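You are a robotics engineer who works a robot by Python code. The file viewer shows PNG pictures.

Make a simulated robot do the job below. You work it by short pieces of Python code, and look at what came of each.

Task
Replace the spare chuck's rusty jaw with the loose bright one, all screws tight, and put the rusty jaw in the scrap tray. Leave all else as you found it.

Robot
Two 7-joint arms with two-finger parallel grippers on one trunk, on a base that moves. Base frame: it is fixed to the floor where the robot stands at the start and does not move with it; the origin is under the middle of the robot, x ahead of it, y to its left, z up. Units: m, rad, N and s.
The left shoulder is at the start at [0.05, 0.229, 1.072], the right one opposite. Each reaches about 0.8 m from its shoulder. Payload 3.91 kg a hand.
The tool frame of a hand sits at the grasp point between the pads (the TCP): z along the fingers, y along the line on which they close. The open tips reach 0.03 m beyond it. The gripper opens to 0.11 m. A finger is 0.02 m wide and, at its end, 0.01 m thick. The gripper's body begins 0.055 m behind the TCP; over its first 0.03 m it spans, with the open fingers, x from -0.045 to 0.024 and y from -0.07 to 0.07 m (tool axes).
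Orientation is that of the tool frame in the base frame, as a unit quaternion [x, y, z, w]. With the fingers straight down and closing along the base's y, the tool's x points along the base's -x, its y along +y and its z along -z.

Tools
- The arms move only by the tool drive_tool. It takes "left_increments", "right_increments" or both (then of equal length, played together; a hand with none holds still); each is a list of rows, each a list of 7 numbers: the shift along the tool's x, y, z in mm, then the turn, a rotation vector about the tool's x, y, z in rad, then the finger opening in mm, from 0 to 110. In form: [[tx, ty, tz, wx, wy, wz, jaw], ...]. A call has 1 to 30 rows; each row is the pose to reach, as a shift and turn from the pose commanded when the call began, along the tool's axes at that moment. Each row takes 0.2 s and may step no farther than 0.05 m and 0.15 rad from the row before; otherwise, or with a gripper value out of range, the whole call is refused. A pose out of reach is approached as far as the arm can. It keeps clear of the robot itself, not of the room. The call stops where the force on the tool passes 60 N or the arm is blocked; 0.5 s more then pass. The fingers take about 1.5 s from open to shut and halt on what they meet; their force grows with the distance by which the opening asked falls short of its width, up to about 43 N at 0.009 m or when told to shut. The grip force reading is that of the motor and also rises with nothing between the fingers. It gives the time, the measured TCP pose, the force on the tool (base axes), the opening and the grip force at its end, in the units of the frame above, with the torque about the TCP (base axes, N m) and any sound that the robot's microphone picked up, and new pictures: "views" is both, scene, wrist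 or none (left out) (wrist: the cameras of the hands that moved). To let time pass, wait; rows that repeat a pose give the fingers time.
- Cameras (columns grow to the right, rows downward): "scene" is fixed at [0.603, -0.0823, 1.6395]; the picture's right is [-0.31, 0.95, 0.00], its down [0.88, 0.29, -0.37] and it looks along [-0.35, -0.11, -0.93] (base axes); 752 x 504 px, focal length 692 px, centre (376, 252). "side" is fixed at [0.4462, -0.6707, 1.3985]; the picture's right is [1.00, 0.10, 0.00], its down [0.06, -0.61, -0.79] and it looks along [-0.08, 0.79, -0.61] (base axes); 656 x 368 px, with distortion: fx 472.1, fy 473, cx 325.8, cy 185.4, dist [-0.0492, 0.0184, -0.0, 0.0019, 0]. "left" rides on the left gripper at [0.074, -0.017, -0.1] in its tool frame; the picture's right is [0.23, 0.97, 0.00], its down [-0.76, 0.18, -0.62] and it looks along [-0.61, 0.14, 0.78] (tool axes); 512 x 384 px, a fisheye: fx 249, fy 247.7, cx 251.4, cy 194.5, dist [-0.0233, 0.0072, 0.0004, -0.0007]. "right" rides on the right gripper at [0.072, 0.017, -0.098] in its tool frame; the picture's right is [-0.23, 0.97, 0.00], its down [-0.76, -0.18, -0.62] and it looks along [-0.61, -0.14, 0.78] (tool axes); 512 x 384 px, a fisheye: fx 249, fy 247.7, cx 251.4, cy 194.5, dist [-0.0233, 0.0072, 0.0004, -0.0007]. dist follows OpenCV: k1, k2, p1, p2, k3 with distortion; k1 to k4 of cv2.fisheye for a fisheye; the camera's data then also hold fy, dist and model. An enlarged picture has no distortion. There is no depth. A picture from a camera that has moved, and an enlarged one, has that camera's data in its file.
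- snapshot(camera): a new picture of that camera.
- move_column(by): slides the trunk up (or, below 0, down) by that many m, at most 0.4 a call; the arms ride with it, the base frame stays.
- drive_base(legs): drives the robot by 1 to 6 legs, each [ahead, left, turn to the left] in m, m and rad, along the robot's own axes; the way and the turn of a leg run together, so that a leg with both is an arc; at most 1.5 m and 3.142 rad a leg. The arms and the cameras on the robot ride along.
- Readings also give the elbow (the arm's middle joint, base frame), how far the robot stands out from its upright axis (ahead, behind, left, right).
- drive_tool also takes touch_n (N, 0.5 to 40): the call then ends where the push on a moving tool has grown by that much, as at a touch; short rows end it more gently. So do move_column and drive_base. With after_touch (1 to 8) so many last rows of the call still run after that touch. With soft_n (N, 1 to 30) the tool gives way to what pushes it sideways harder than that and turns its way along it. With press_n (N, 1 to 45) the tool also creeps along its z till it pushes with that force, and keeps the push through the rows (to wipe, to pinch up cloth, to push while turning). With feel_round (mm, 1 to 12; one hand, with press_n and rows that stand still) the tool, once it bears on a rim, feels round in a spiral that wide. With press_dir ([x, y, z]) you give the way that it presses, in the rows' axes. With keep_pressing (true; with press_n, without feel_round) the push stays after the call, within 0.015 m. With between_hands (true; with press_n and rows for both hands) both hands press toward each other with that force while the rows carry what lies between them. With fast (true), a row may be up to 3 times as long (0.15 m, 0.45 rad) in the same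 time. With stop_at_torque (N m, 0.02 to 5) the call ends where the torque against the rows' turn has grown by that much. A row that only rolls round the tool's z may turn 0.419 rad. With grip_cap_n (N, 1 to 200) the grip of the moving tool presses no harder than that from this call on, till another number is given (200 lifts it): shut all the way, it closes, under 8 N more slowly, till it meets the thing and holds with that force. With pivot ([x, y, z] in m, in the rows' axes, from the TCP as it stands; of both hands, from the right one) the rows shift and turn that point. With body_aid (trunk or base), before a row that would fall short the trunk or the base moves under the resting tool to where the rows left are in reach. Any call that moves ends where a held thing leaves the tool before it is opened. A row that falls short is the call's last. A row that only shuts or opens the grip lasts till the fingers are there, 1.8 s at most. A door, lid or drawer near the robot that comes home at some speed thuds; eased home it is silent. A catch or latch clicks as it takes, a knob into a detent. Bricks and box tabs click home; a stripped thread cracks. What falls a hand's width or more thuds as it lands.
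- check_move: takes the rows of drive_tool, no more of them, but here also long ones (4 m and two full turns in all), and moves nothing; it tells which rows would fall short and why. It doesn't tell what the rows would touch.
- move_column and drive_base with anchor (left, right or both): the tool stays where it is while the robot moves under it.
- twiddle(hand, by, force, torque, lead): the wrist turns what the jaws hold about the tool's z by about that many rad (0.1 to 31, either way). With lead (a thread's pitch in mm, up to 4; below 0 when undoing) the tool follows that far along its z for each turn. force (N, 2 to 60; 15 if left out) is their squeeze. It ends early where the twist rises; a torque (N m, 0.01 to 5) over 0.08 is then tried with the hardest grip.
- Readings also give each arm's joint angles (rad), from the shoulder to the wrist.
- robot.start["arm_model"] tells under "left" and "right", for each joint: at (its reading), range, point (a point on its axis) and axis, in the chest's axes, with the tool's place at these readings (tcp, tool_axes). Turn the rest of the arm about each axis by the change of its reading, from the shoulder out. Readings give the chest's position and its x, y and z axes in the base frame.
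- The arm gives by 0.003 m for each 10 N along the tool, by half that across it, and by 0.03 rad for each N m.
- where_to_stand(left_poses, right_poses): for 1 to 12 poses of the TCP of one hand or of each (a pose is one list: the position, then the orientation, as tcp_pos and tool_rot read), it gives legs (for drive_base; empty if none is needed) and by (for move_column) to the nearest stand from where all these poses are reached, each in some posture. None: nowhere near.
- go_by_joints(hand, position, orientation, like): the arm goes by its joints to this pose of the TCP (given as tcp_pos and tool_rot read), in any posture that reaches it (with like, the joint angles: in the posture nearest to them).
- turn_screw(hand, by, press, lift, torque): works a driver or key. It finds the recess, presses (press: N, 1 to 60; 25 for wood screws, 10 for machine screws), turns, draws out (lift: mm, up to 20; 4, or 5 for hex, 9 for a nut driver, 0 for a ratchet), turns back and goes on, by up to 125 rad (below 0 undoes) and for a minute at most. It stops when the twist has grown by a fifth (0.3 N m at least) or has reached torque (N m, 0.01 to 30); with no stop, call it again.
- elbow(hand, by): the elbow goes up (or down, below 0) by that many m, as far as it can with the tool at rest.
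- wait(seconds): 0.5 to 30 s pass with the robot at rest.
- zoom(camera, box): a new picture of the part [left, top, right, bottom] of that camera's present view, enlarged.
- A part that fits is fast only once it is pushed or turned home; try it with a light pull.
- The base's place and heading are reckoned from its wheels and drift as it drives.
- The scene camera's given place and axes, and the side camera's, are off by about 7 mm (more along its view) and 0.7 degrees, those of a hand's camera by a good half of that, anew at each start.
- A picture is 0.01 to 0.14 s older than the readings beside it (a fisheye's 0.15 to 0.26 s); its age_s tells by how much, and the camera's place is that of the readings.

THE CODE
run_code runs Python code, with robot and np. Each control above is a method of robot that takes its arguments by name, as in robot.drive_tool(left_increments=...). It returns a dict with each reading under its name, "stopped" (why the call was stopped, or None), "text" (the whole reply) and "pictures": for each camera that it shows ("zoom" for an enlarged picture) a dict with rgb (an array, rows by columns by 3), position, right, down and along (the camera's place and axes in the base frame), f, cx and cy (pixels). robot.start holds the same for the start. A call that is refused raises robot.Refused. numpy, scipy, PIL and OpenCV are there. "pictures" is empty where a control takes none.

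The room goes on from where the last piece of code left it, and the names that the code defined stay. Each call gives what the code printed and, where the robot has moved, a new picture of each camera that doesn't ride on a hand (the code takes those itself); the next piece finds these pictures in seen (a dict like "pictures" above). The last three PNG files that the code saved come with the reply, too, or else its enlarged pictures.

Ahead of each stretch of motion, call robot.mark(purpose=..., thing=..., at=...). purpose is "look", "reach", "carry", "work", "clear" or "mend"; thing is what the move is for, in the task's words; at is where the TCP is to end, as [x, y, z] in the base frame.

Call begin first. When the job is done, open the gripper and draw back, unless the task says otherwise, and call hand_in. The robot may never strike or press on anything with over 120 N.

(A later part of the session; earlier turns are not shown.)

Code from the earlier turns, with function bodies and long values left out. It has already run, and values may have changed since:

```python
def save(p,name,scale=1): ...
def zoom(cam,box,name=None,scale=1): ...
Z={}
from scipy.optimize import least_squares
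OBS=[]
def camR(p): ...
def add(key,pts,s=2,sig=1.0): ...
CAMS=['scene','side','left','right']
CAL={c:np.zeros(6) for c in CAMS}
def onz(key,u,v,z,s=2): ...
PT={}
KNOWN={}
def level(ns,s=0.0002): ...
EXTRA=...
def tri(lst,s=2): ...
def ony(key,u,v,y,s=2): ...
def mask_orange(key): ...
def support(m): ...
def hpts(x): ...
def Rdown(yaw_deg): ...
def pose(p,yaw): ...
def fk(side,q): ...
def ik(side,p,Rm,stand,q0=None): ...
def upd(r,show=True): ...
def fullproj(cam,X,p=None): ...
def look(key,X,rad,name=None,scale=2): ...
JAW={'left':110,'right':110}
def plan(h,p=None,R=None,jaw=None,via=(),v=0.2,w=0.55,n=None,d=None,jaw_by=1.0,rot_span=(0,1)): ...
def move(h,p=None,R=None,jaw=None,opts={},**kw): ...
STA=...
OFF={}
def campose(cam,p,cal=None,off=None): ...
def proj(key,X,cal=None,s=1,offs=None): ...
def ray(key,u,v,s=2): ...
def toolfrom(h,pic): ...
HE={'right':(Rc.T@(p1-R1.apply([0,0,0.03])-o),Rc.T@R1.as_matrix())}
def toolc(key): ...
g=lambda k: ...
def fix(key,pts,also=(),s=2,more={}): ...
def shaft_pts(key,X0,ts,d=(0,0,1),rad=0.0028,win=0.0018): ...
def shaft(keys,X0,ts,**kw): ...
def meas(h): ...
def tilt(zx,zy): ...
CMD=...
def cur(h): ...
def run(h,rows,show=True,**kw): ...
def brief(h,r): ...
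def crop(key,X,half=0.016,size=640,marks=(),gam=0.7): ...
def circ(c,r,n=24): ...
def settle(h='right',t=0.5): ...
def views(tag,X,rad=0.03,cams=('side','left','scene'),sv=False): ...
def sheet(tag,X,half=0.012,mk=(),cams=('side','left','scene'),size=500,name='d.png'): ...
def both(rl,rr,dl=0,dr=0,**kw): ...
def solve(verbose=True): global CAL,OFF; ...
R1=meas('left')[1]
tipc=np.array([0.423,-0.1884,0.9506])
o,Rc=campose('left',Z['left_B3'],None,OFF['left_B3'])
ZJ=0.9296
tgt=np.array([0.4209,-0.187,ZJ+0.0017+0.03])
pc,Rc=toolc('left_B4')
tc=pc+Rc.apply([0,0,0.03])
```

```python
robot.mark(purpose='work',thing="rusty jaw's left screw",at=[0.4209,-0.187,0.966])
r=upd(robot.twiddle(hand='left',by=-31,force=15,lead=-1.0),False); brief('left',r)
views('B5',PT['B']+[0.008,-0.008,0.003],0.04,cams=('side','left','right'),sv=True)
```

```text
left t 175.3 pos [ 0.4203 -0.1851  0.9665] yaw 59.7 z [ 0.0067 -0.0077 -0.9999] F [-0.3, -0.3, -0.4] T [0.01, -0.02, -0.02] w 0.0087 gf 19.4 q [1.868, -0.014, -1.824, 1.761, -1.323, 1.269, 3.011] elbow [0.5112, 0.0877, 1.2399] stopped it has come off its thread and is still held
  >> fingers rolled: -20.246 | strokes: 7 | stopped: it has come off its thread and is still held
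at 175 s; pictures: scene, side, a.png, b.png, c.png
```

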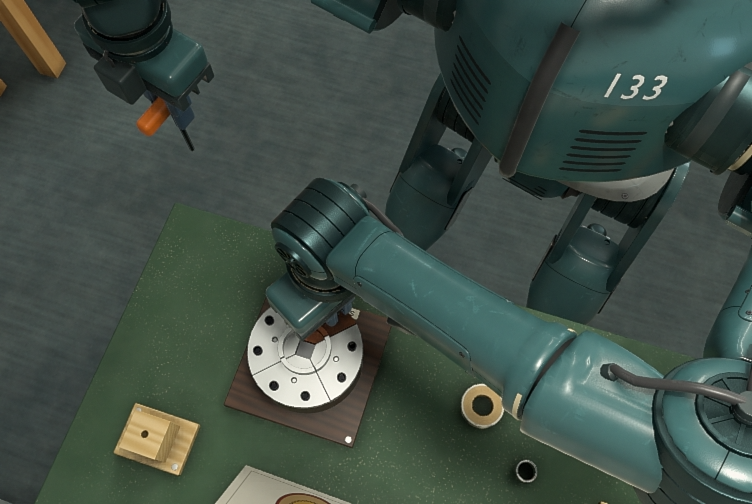

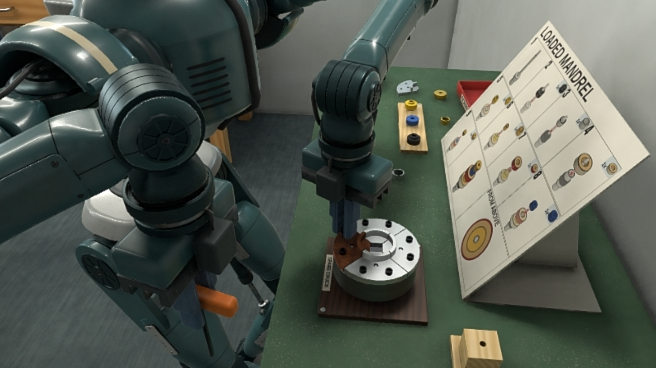

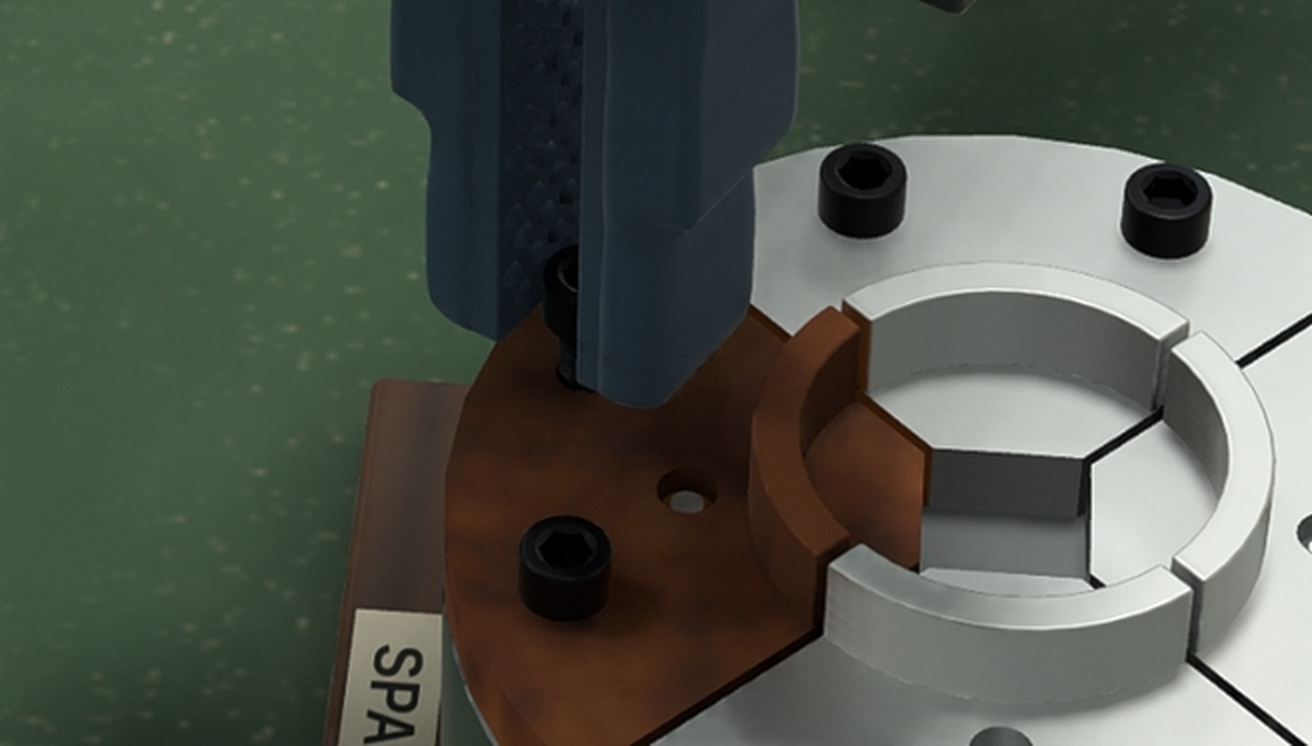

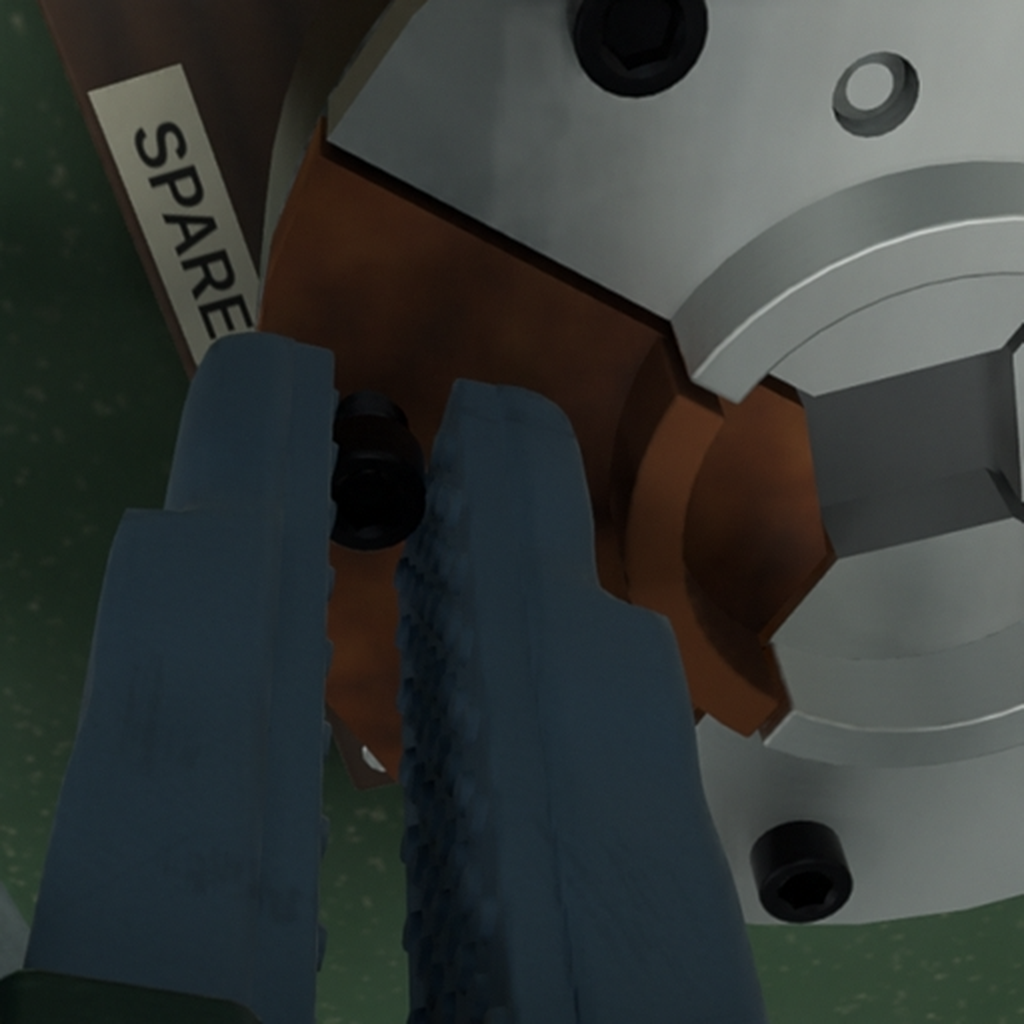

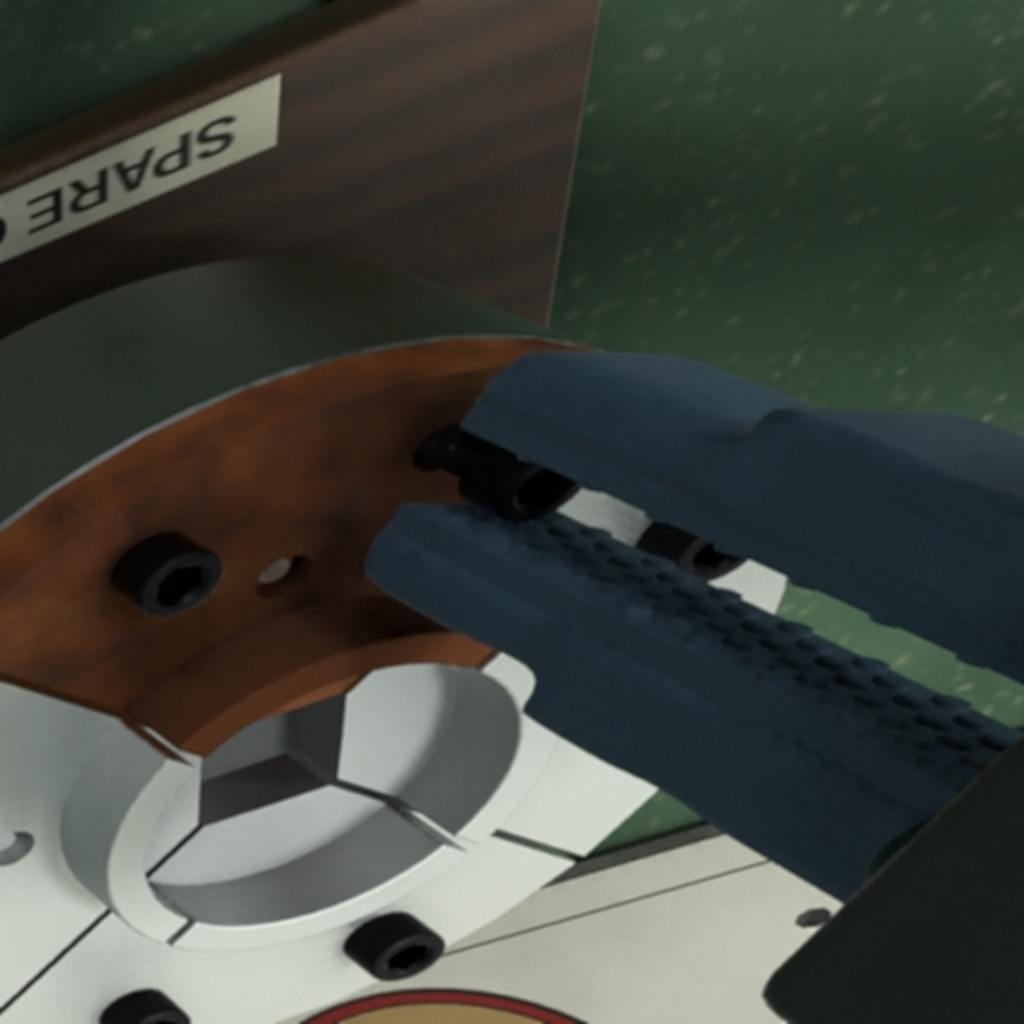

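```python
fix('left_B5',dict(npo=(328,141),npi=(805,398),rpo=(691,378),rpi=(738,403),rmo=(765,744),rmi=(793,711),py=(876,94),H=(805,889),sqpp=(1005,351)))
pc,Rc=toolc('left_B5'); print(pc,Rc.as_matrix()[:,2],meas('left')[0])
fix('right_B4',dict(A1=(183,582),sqpp=(334,781),E=(410,955),gpp=(578,857)),also=['right_B5'])
print('B head',tri([('left_B5',369,504),('right_B5',546,490)]))
CMD['left']=(pc,meas('left')[1]); JAW['left']=6
robot.mark(purpose='clear',thing="rusty jaw's left screw",at=(pc+[0,0,0.014]).tolist())
run('left',[[0,0,1.5,0,0,0,5],[0,0,1.5,0,0,0,18]])
views('B6',PT['B']+[0.008,-0.008,0.003],0.04,cams=('side','left','right'))
tgt=np.array([0.4209,-0.2209,0.9366+0.012+0.03]); p=cur('left')[0]
rows=plan('left',tgt,Rdown(-100),via=[p+[0,0,0.015]],w=0.9,rot_span=(0.12,1)); print(len(rows),np.array(rows)[-1])
robot.mark(purpose='reach',thing="rusty jaw's right screw",at=[0.4209,-0.2209,0.9615])
run('left',rows); settle('left')
views('A5',PT['A']+[0.008,0.012,0.003],0.04,cams=('side','left','right'),sv=True)
```

```text
fix left_B5 [ 0.0005  0.0004  0.0007 -0.0004 -0.0015  0.0008] res [-0.4  0.1  2.9  0.5 -0.8 -0.1 -1.  -0.9 -0.8 -0.3  0.7  0.2 -0.2  0.8 -0.2 -0.   0.  -0.3]
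[ 0.4206 -0.1858  0.968 ] [ 0.0078 -0.0045 -1.    ] [ 0.4203 -0.1851  0.9665]
fix right_B4 [-0.0001 -0.001   0.0008  0.0009 -0.0011 -0.001 ] res [-0.3 -0.2  0.4 -0.3 -0.9  0.1  0.7  0.5]
B head (array([ 0.421 , -0.1859,  0.9435]), array([0.05, 0.05]))
left t 176.0 pos [ 0.4206 -0.1877  0.9645] yaw 59.7 z [ 0.0057 -0.0059 -1.    ] F [0.5, 0.9, 0.2] T [-0.02, 0.02, -0.02] w 0.0176 gf 0.1 q [1.864, -0.014, -1.827, 1.759, -1.326, 1.265, 3.012] elbow [0.5133, 0.0891, 1.2412] stopped None
  >> left joints allow a turn about the tool's z of: [5.934, 0.0]
  cmd [ 0.4206 -0.1858  0.9665]
25 [-30.2522  18.0385 -11.8395   0.0069  -0.0127   2.7881  18.    ]
left t 181.3 pos [ 0.4211 -0.2213  0.9773] yaw -100.1 z [-0.0026  0.0031 -1.    ] F [0.5, -0.6, 0.3] T [0.01, -0.02, 0.02] w 0.0176 gf 0.1 q [1.705, -0.094, -1.653, 1.592, -1.433, 1.478, 0.195] elbow [0.5109, 0.0665, 1.195] stopped None
  >> left joints allow a turn about the tool's z of: [3.142, -2.793]
  cmd [ 0.4209 -0.2209  0.9786]
left t 181.8 pos [ 0.4209 -0.2213  0.9773] yaw -100.0 z [-0.0026  0.0031 -1.    ] F [-0.3, 0.3, -0.4] T [0.0, 0.03, -0.03] w 0.0176 gf 0.0 q [1.705, -0.094, -1.653, 1.593, -1.433, 1.477, 0.199] elbow [0.5109, 0.0665, 1.195] stopped None
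at 182 s; pictures: scene, side, a.png, b.png, c.png
```

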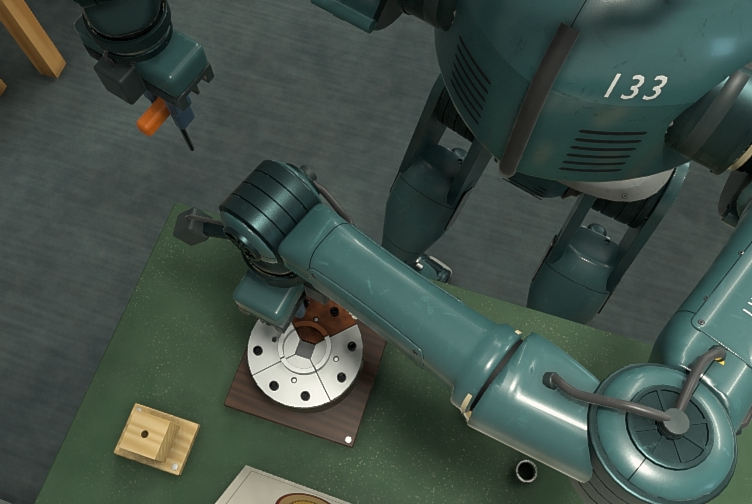

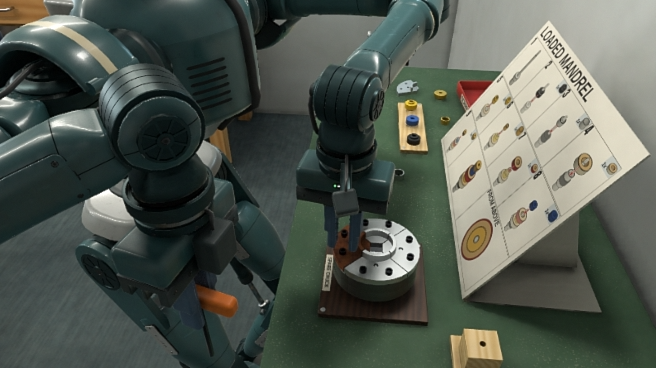

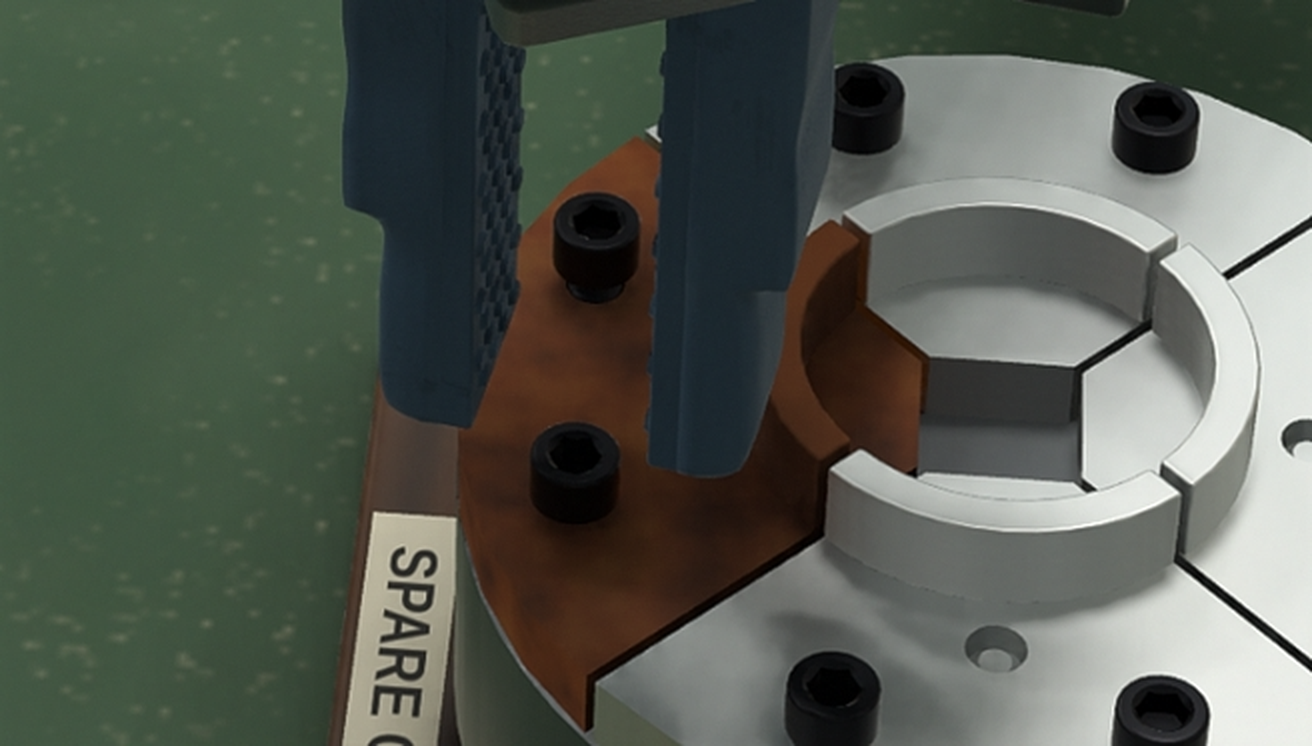

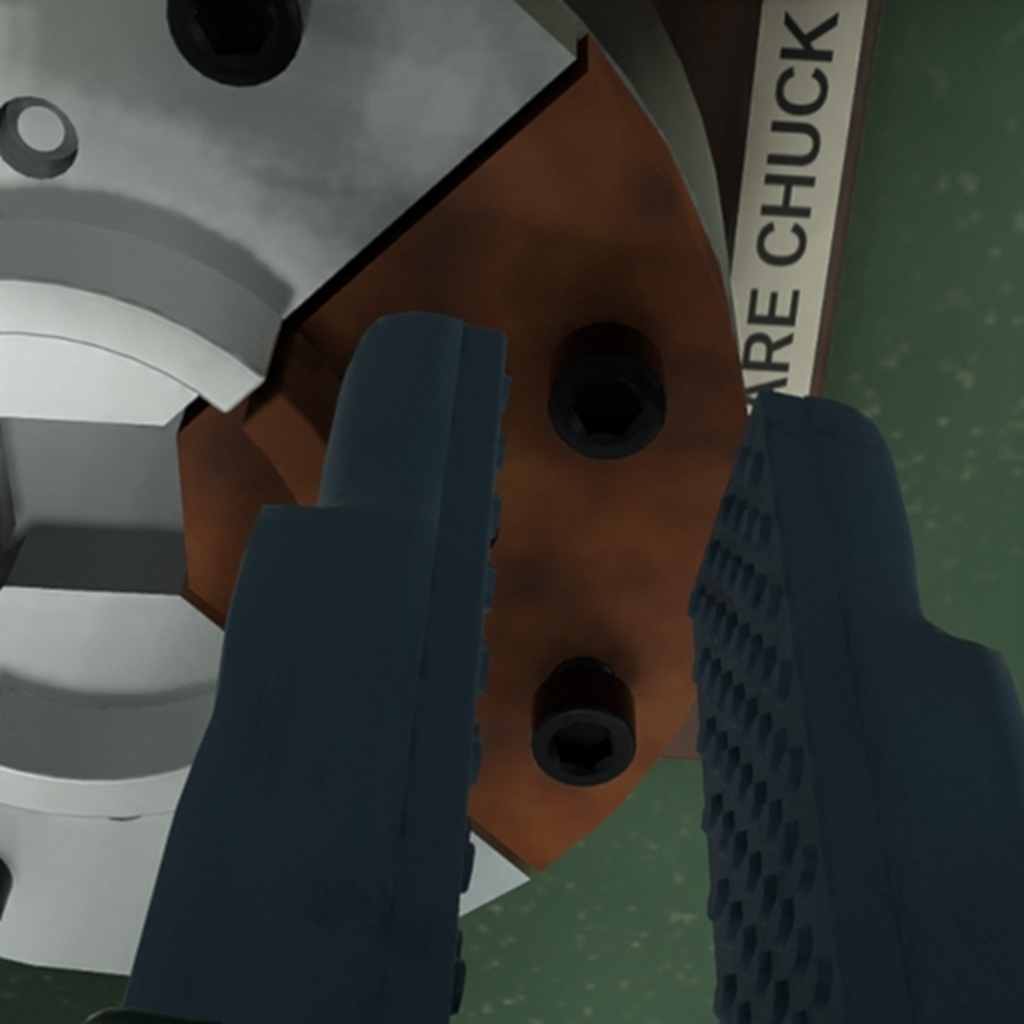

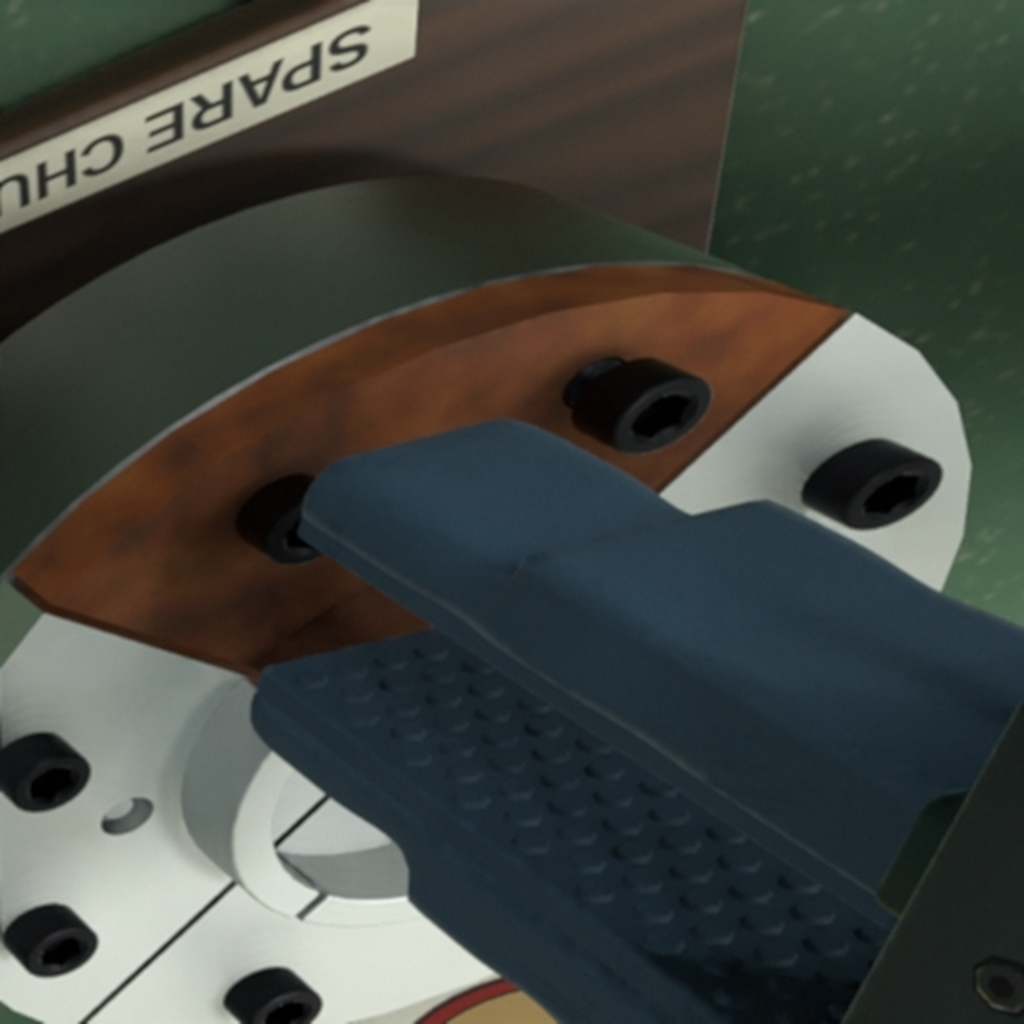

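```python
fix('left_A5',dict(A1=(607,407),nmo=(578,56),npo=(530,879),rmo=(265,378),rmi=(228,412),pmy=(37,137),npi=(183,594),H=(234,20)))
pc,Rc=toolc('left_A5'); tc=pc+Rc.apply([0,0,0.03])
f1=tri([('left_A5',507,334),('side_A5',649,463)]); f2=tri([('left_A5',760,391),('side_A5',473,428)]); print(tc,f1,f2,(f1[0]+f2[0])/2-Rc.apply([0.01,0,0]))
fix('right_A5',dict(npo=(856,312),nmo=(47,614),C=(893,493),H=(54,783),G=(65,953),pmy=(128,815)))
print('B',tri([('left_A5',583,746),('side_A5',597,222),('right_A5',662,413)]))
CMD['left']=(tc+[0,0,0.03],CMD['left'][1])
tgt=np.array([0.4209,-0.2209,ZJ+0.002+0.03])
move('left',tgt,jaw=18,v=0.03,opts=dict(touch_n=5))
settle('left')
views('A6',PT['A']+[0.008,0.012,0.003],0.04,cams=('side','left'),sv=True)
```

```text
fix left_A5 [-0.0013 -0.001   0.0011 -0.0009  0.0002 -0.    ] res [ 0.6  0.8 -0.5 -0.2  0.3 -0.7  0.1  0.1 -1.3 -0.  -0.4  0.7 -0.1 -0.   1.3 -0.8]
[ 0.4214 -0.2218  0.9492] (array([ 0.4292, -0.233 ,  0.9487]), array([0.09, 0.09])) (array([ 0.4103, -0.2294,  0.9485]), array([0.17, 0.17])) [ 0.4215 -0.2213  0.9486]
fix right_A5 [-0.0001 -0.0013  0.0005  0.002  -0.0007 -0.0015] res [ 0.1  1.2 -1.1 -1.1  0.4 -0.4 -0.3  0.1 -0.6 -0.9  1.3  1.1]
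B (array([ 0.421 , -0.1866,  0.9385]), array([0.08, 0.1 , 0.17]))
left t 183.0 pos [ 0.4212 -0.2207  0.9602] yaw -99.8 z [-0.0026  0.0031 -1.    ] F [0.2, 0.0, -0.4] T [0.02, -0.04, 0.0] w 0.0176 gf 0.1 q [1.677, -0.094, -1.682, 1.599, -1.463, 1.449, 0.204] elbow [0.5159, 0.0626, 1.1853] stopped None
  >> left joints allow a turn about the tool's z of: [3.142, -2.793]
  cmd [ 0.4209 -0.2209  0.9616]
left t 183.5 pos [ 0.421  -0.2208  0.9604] yaw -100.0 z [-0.0026  0.0031 -1.    ] F [0.0, 0.1, 0.4] T [-0.02, -0.06, -0.01] w 0.0176 gf 0.1 q [1.677, -0.094, -1.682, 1.599, -1.463, 1.449, 0.204] elbow [0.5159, 0.0626, 1.1853] stopped None
at 184 s; pictures: scene, side, a.png, b.png
```

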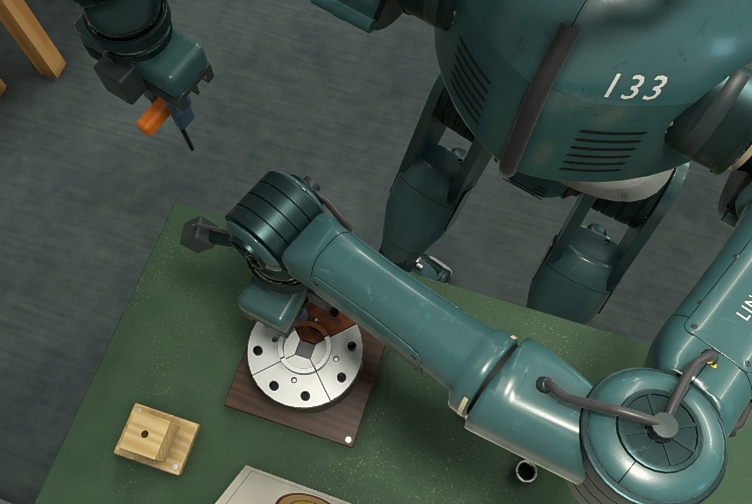

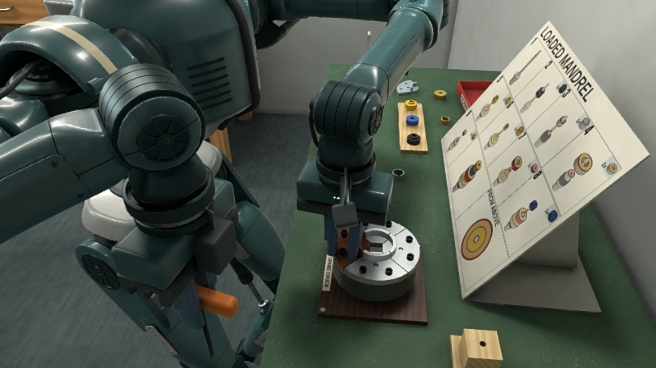

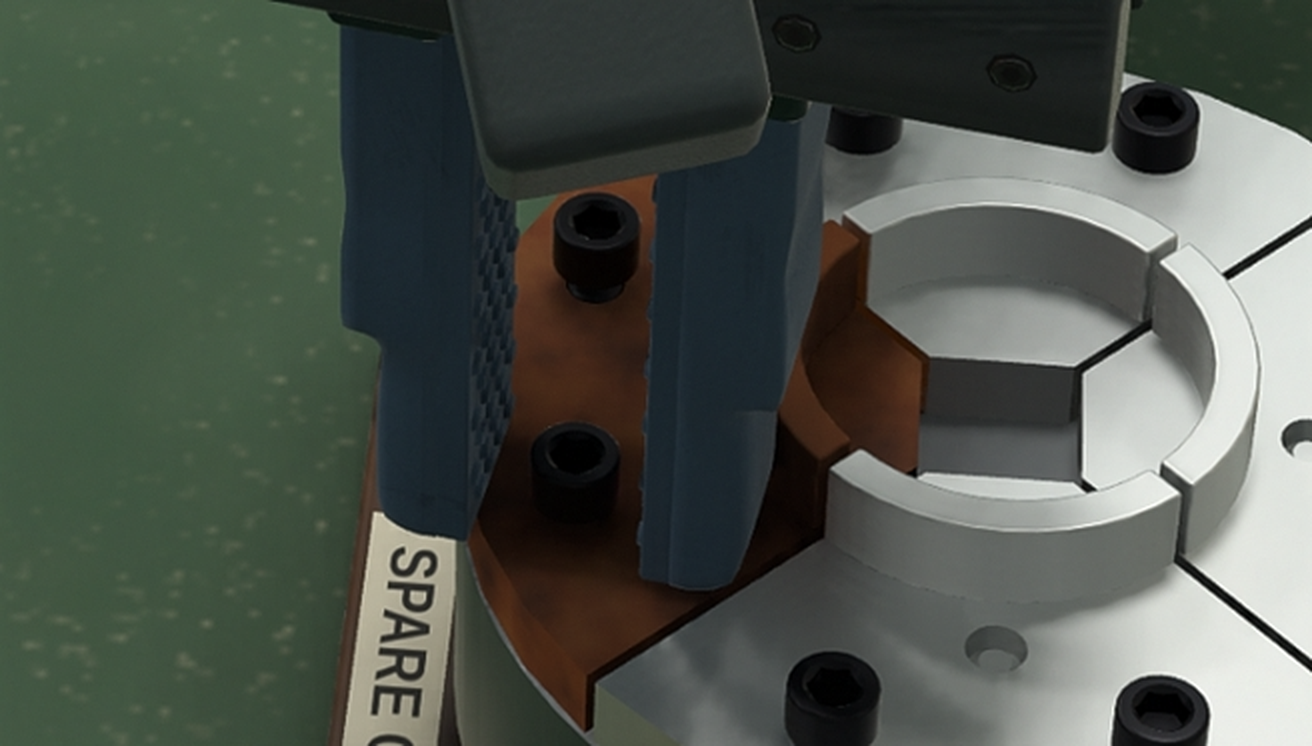

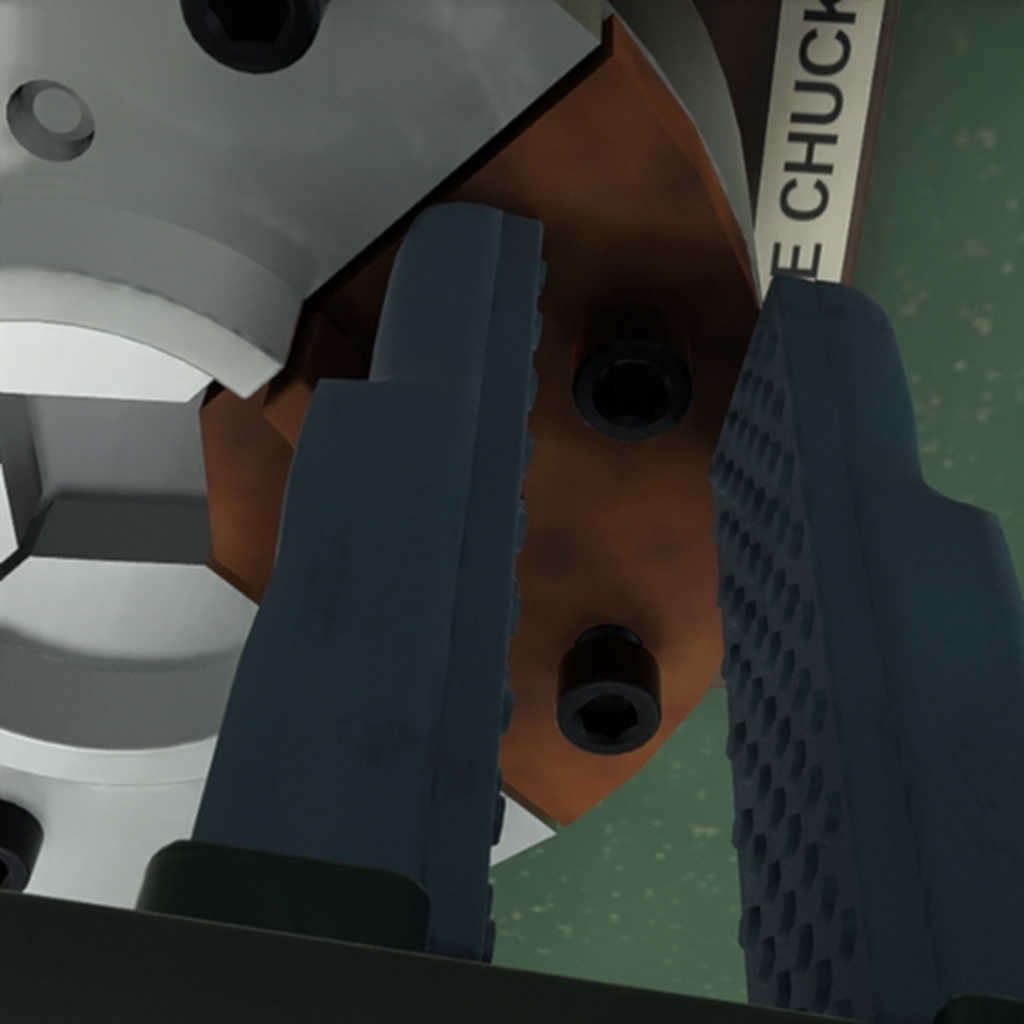

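```python
robot.mark(purpose='work',thing="rusty jaw's right screw",at=[0.4209,-0.2209,0.966])
r=upd(robot.twiddle(hand='left',by=-31,force=15,lead=-1.0),False); brief('left',r)
views('A7',PT['A']+[0.008,0.012,0.003],0.04,cams=('side','left','right'),sv=True)
```

```text
left t 213.9 pos [ 0.4213 -0.2205  0.9668] yaw 41.2 z [-0.0023 -0.0052 -1.    ] F [0.3, 0.5, 0.2] T [0.0, -0.03, 0.03] w 0.0089 gf 22.1 q [1.707, -0.089, -1.686, 1.607, -1.438, 1.433, 2.667] elbow [0.51, 0.063, 1.1956] stopped it has come off its thread and is still held
  >> fingers rolled: -15.01 | strokes: 6 | stopped: it has come off its thread and is still held
at 214 s; pictures: scene, side, a.png, b.png, c.png
```

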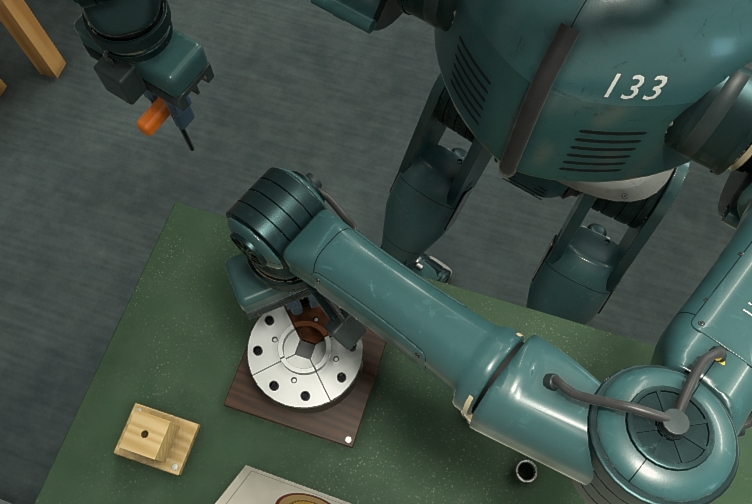

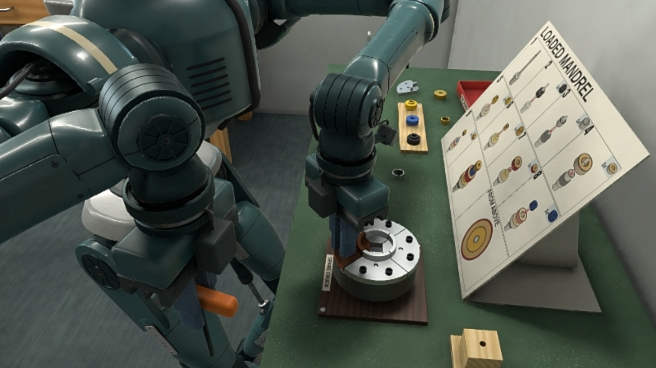

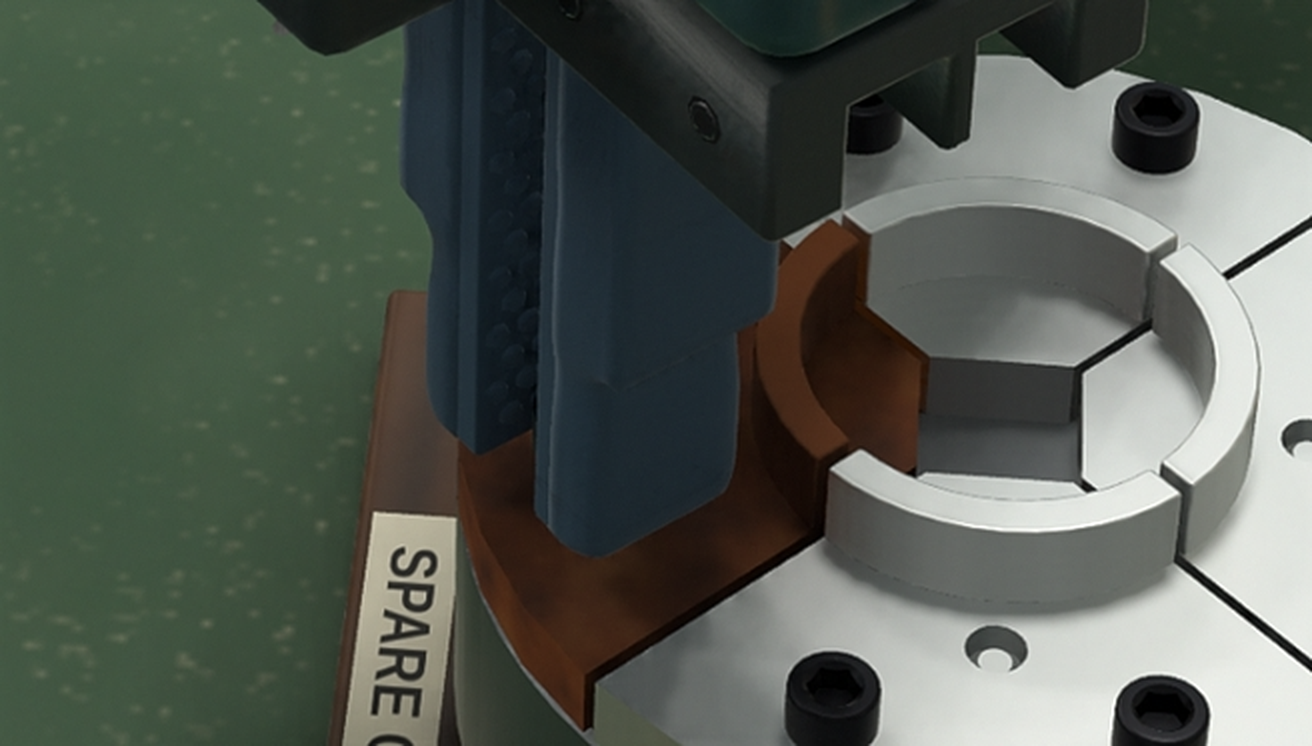

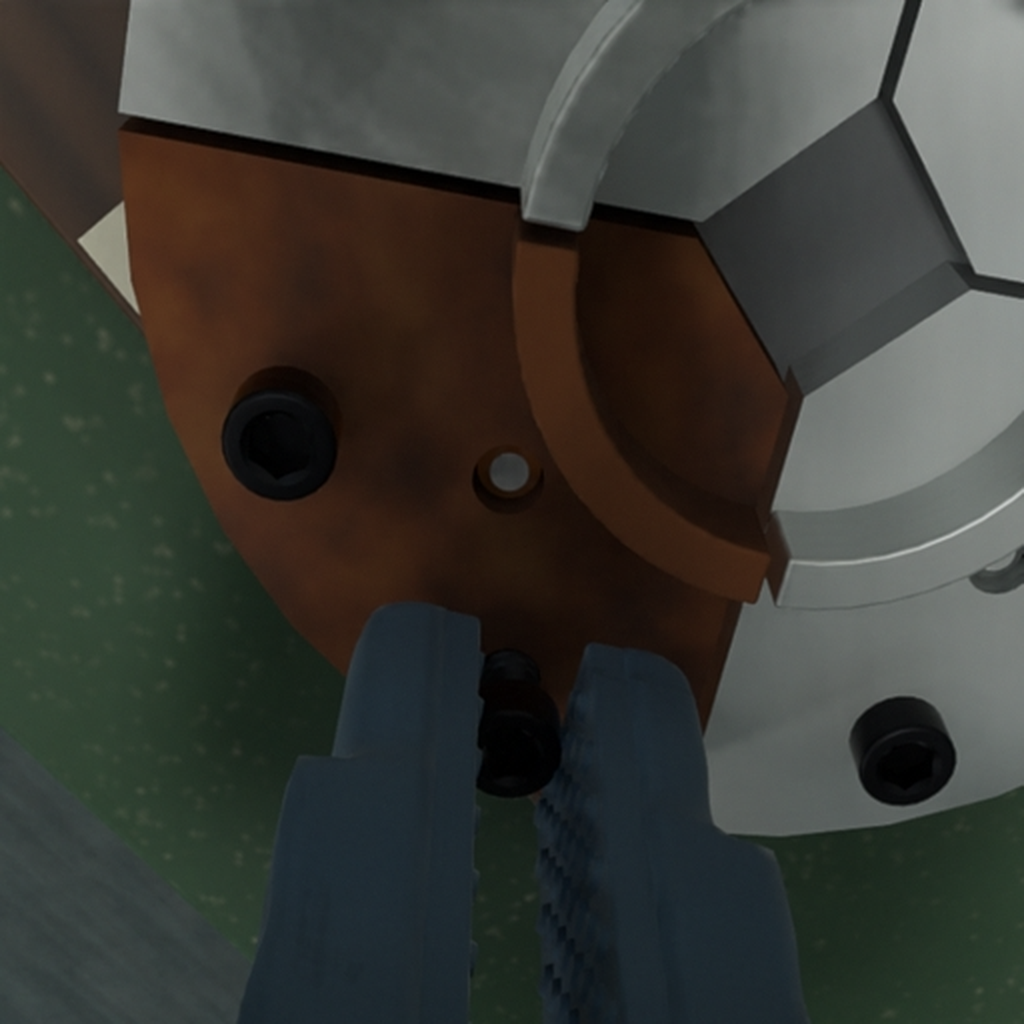

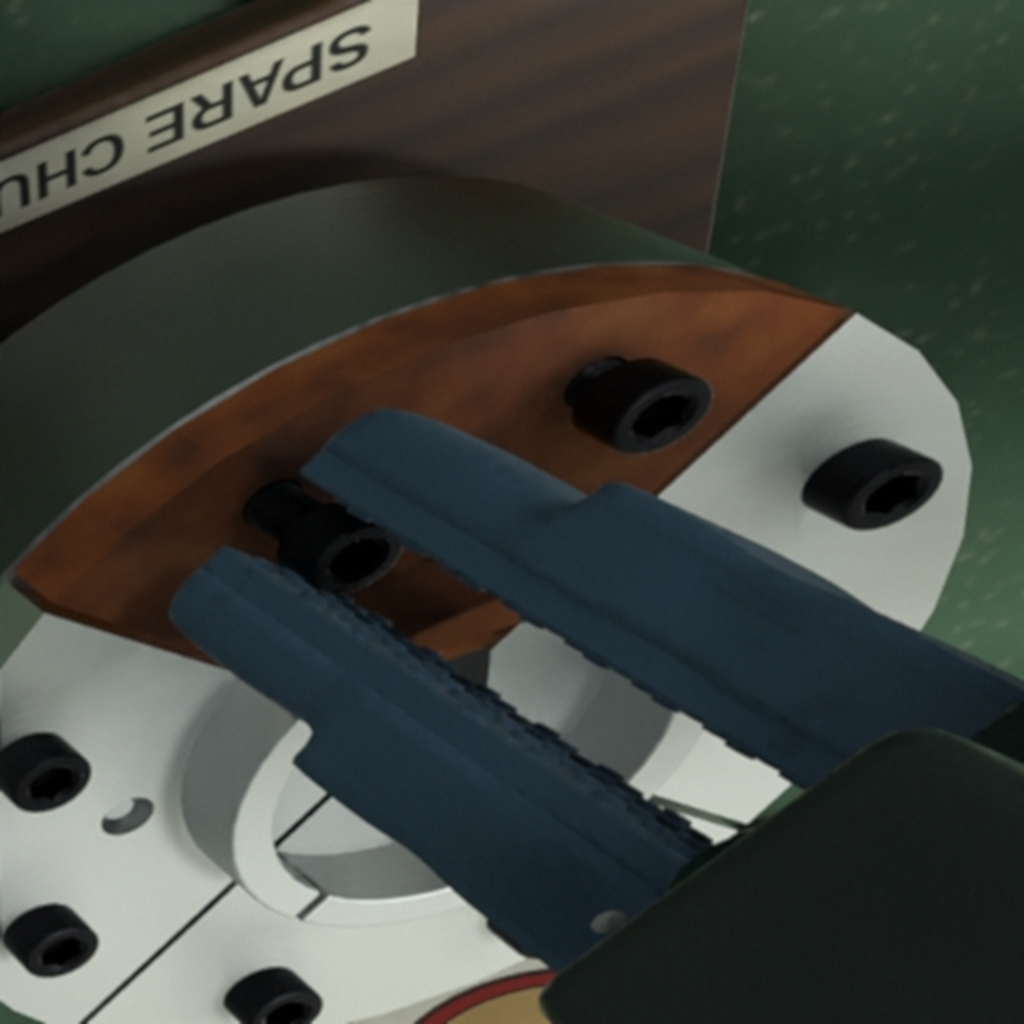

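```python
fix('left_A7',dict(npo=(117,112),npi=(703,222),rpo=(523,219),rpi=(584,231),rmo=(777,605),rmi=(791,561),H=(907,766),sqpp=(884,97)))
pc,Rc=toolc('left_A7'); print(pc,Rc.as_matrix()[:,2],meas('left')[0])
CMD['left']=(pc,meas('left')[1]); JAW['left']=6
robot.mark(purpose='clear',thing="rusty jaw's right screw",at=(pc+[0,0,0.014]).tolist())
run('left',[[0,0,2.5,0,0,0,5],[0,0,2.5,0,0,0,17]])
tgt=np.array([0.443,-0.204,0.9403+0.009+0.03]); p=cur('left')[0]
rows=plan('left',tgt,Rdown(-90),via=[p+[0,0,0.016]],w=0.9,rot_span=(0.2,1)); print(len(rows),np.array(rows)[-1])
robot.mark(purpose='reach',thing="rusty jaw",at=[0.443,-0.204,0.9608])
run('left',rows); settle('left')
JC=np.array([0.437,-0.204,0.933])
views('J1',JC,0.045,cams=('side','left','right'),sv=True)
```

```text
fix left_A7 [ 0.0017  0.0015 -0.0006 -0.0009 -0.0004  0.0014] res [ 0.5  0.1 -0.7  1.5  0.3 -0.3 -1.3 -1.4 -0.1  0.6  0.9 -0.2  0.5 -0.3  0.1 -0. ]
[ 0.421  -0.2206  0.9681] [-0.0012 -0.0052 -1.    ] [ 0.4213 -0.2205  0.9668]
left t 214.5 pos [ 0.4204 -0.2211  0.9645] yaw 41.2 z [-0.0023 -0.0052 -1.    ] F [1.3, 0.0, 0.3] T [0.01, 0.0, 0.02] w 0.017 gf 0.1 q [1.703, -0.089, -1.691, 1.607, -1.442, 1.429, 2.667] elbow [0.5134, 0.0659, 1.1922] stopped None
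  >> left joints allow a turn about the tool's z of: [5.585, -0.349]
  cmd [ 0.421  -0.2206  0.9656]
23 [ 27.4414   2.0533 -13.8797   0.0071   0.       2.2902  17.    ]
left t 219.6 pos [ 0.4421 -0.2047  0.9785] yaw -90.3 z [-0.0014 -0.0014 -1.    ] F [-0.3, 0.4, -0.3] T [0.01, 0.01, 0.01] w 0.017 gf 0.0 q [1.653, -0.012, -1.606, 1.628, -1.492, 1.529, 0.33] elbow [0.5204, 0.0889, 1.178] stopped None
  >> left joints allow a turn about the tool's z of: [3.316, -2.618]
  cmd [ 0.443  -0.204   0.9793]
left t 220.1 pos [ 0.442  -0.2049  0.9786] yaw -90.3 z [-0.0014 -0.0014 -1.    ] F [0.3, -0.2, 0.7] T [0.01, 0.05, -0.01] w 0.017 gf 0.0 q [1.653, -0.012, -1.606, 1.627, -1.491, 1.529, 0.33] elbow [0.5237, 0.0879, 1.1792] stopped None
at 220 s; pictures: scene, side, a.png, b.png, c.png
```

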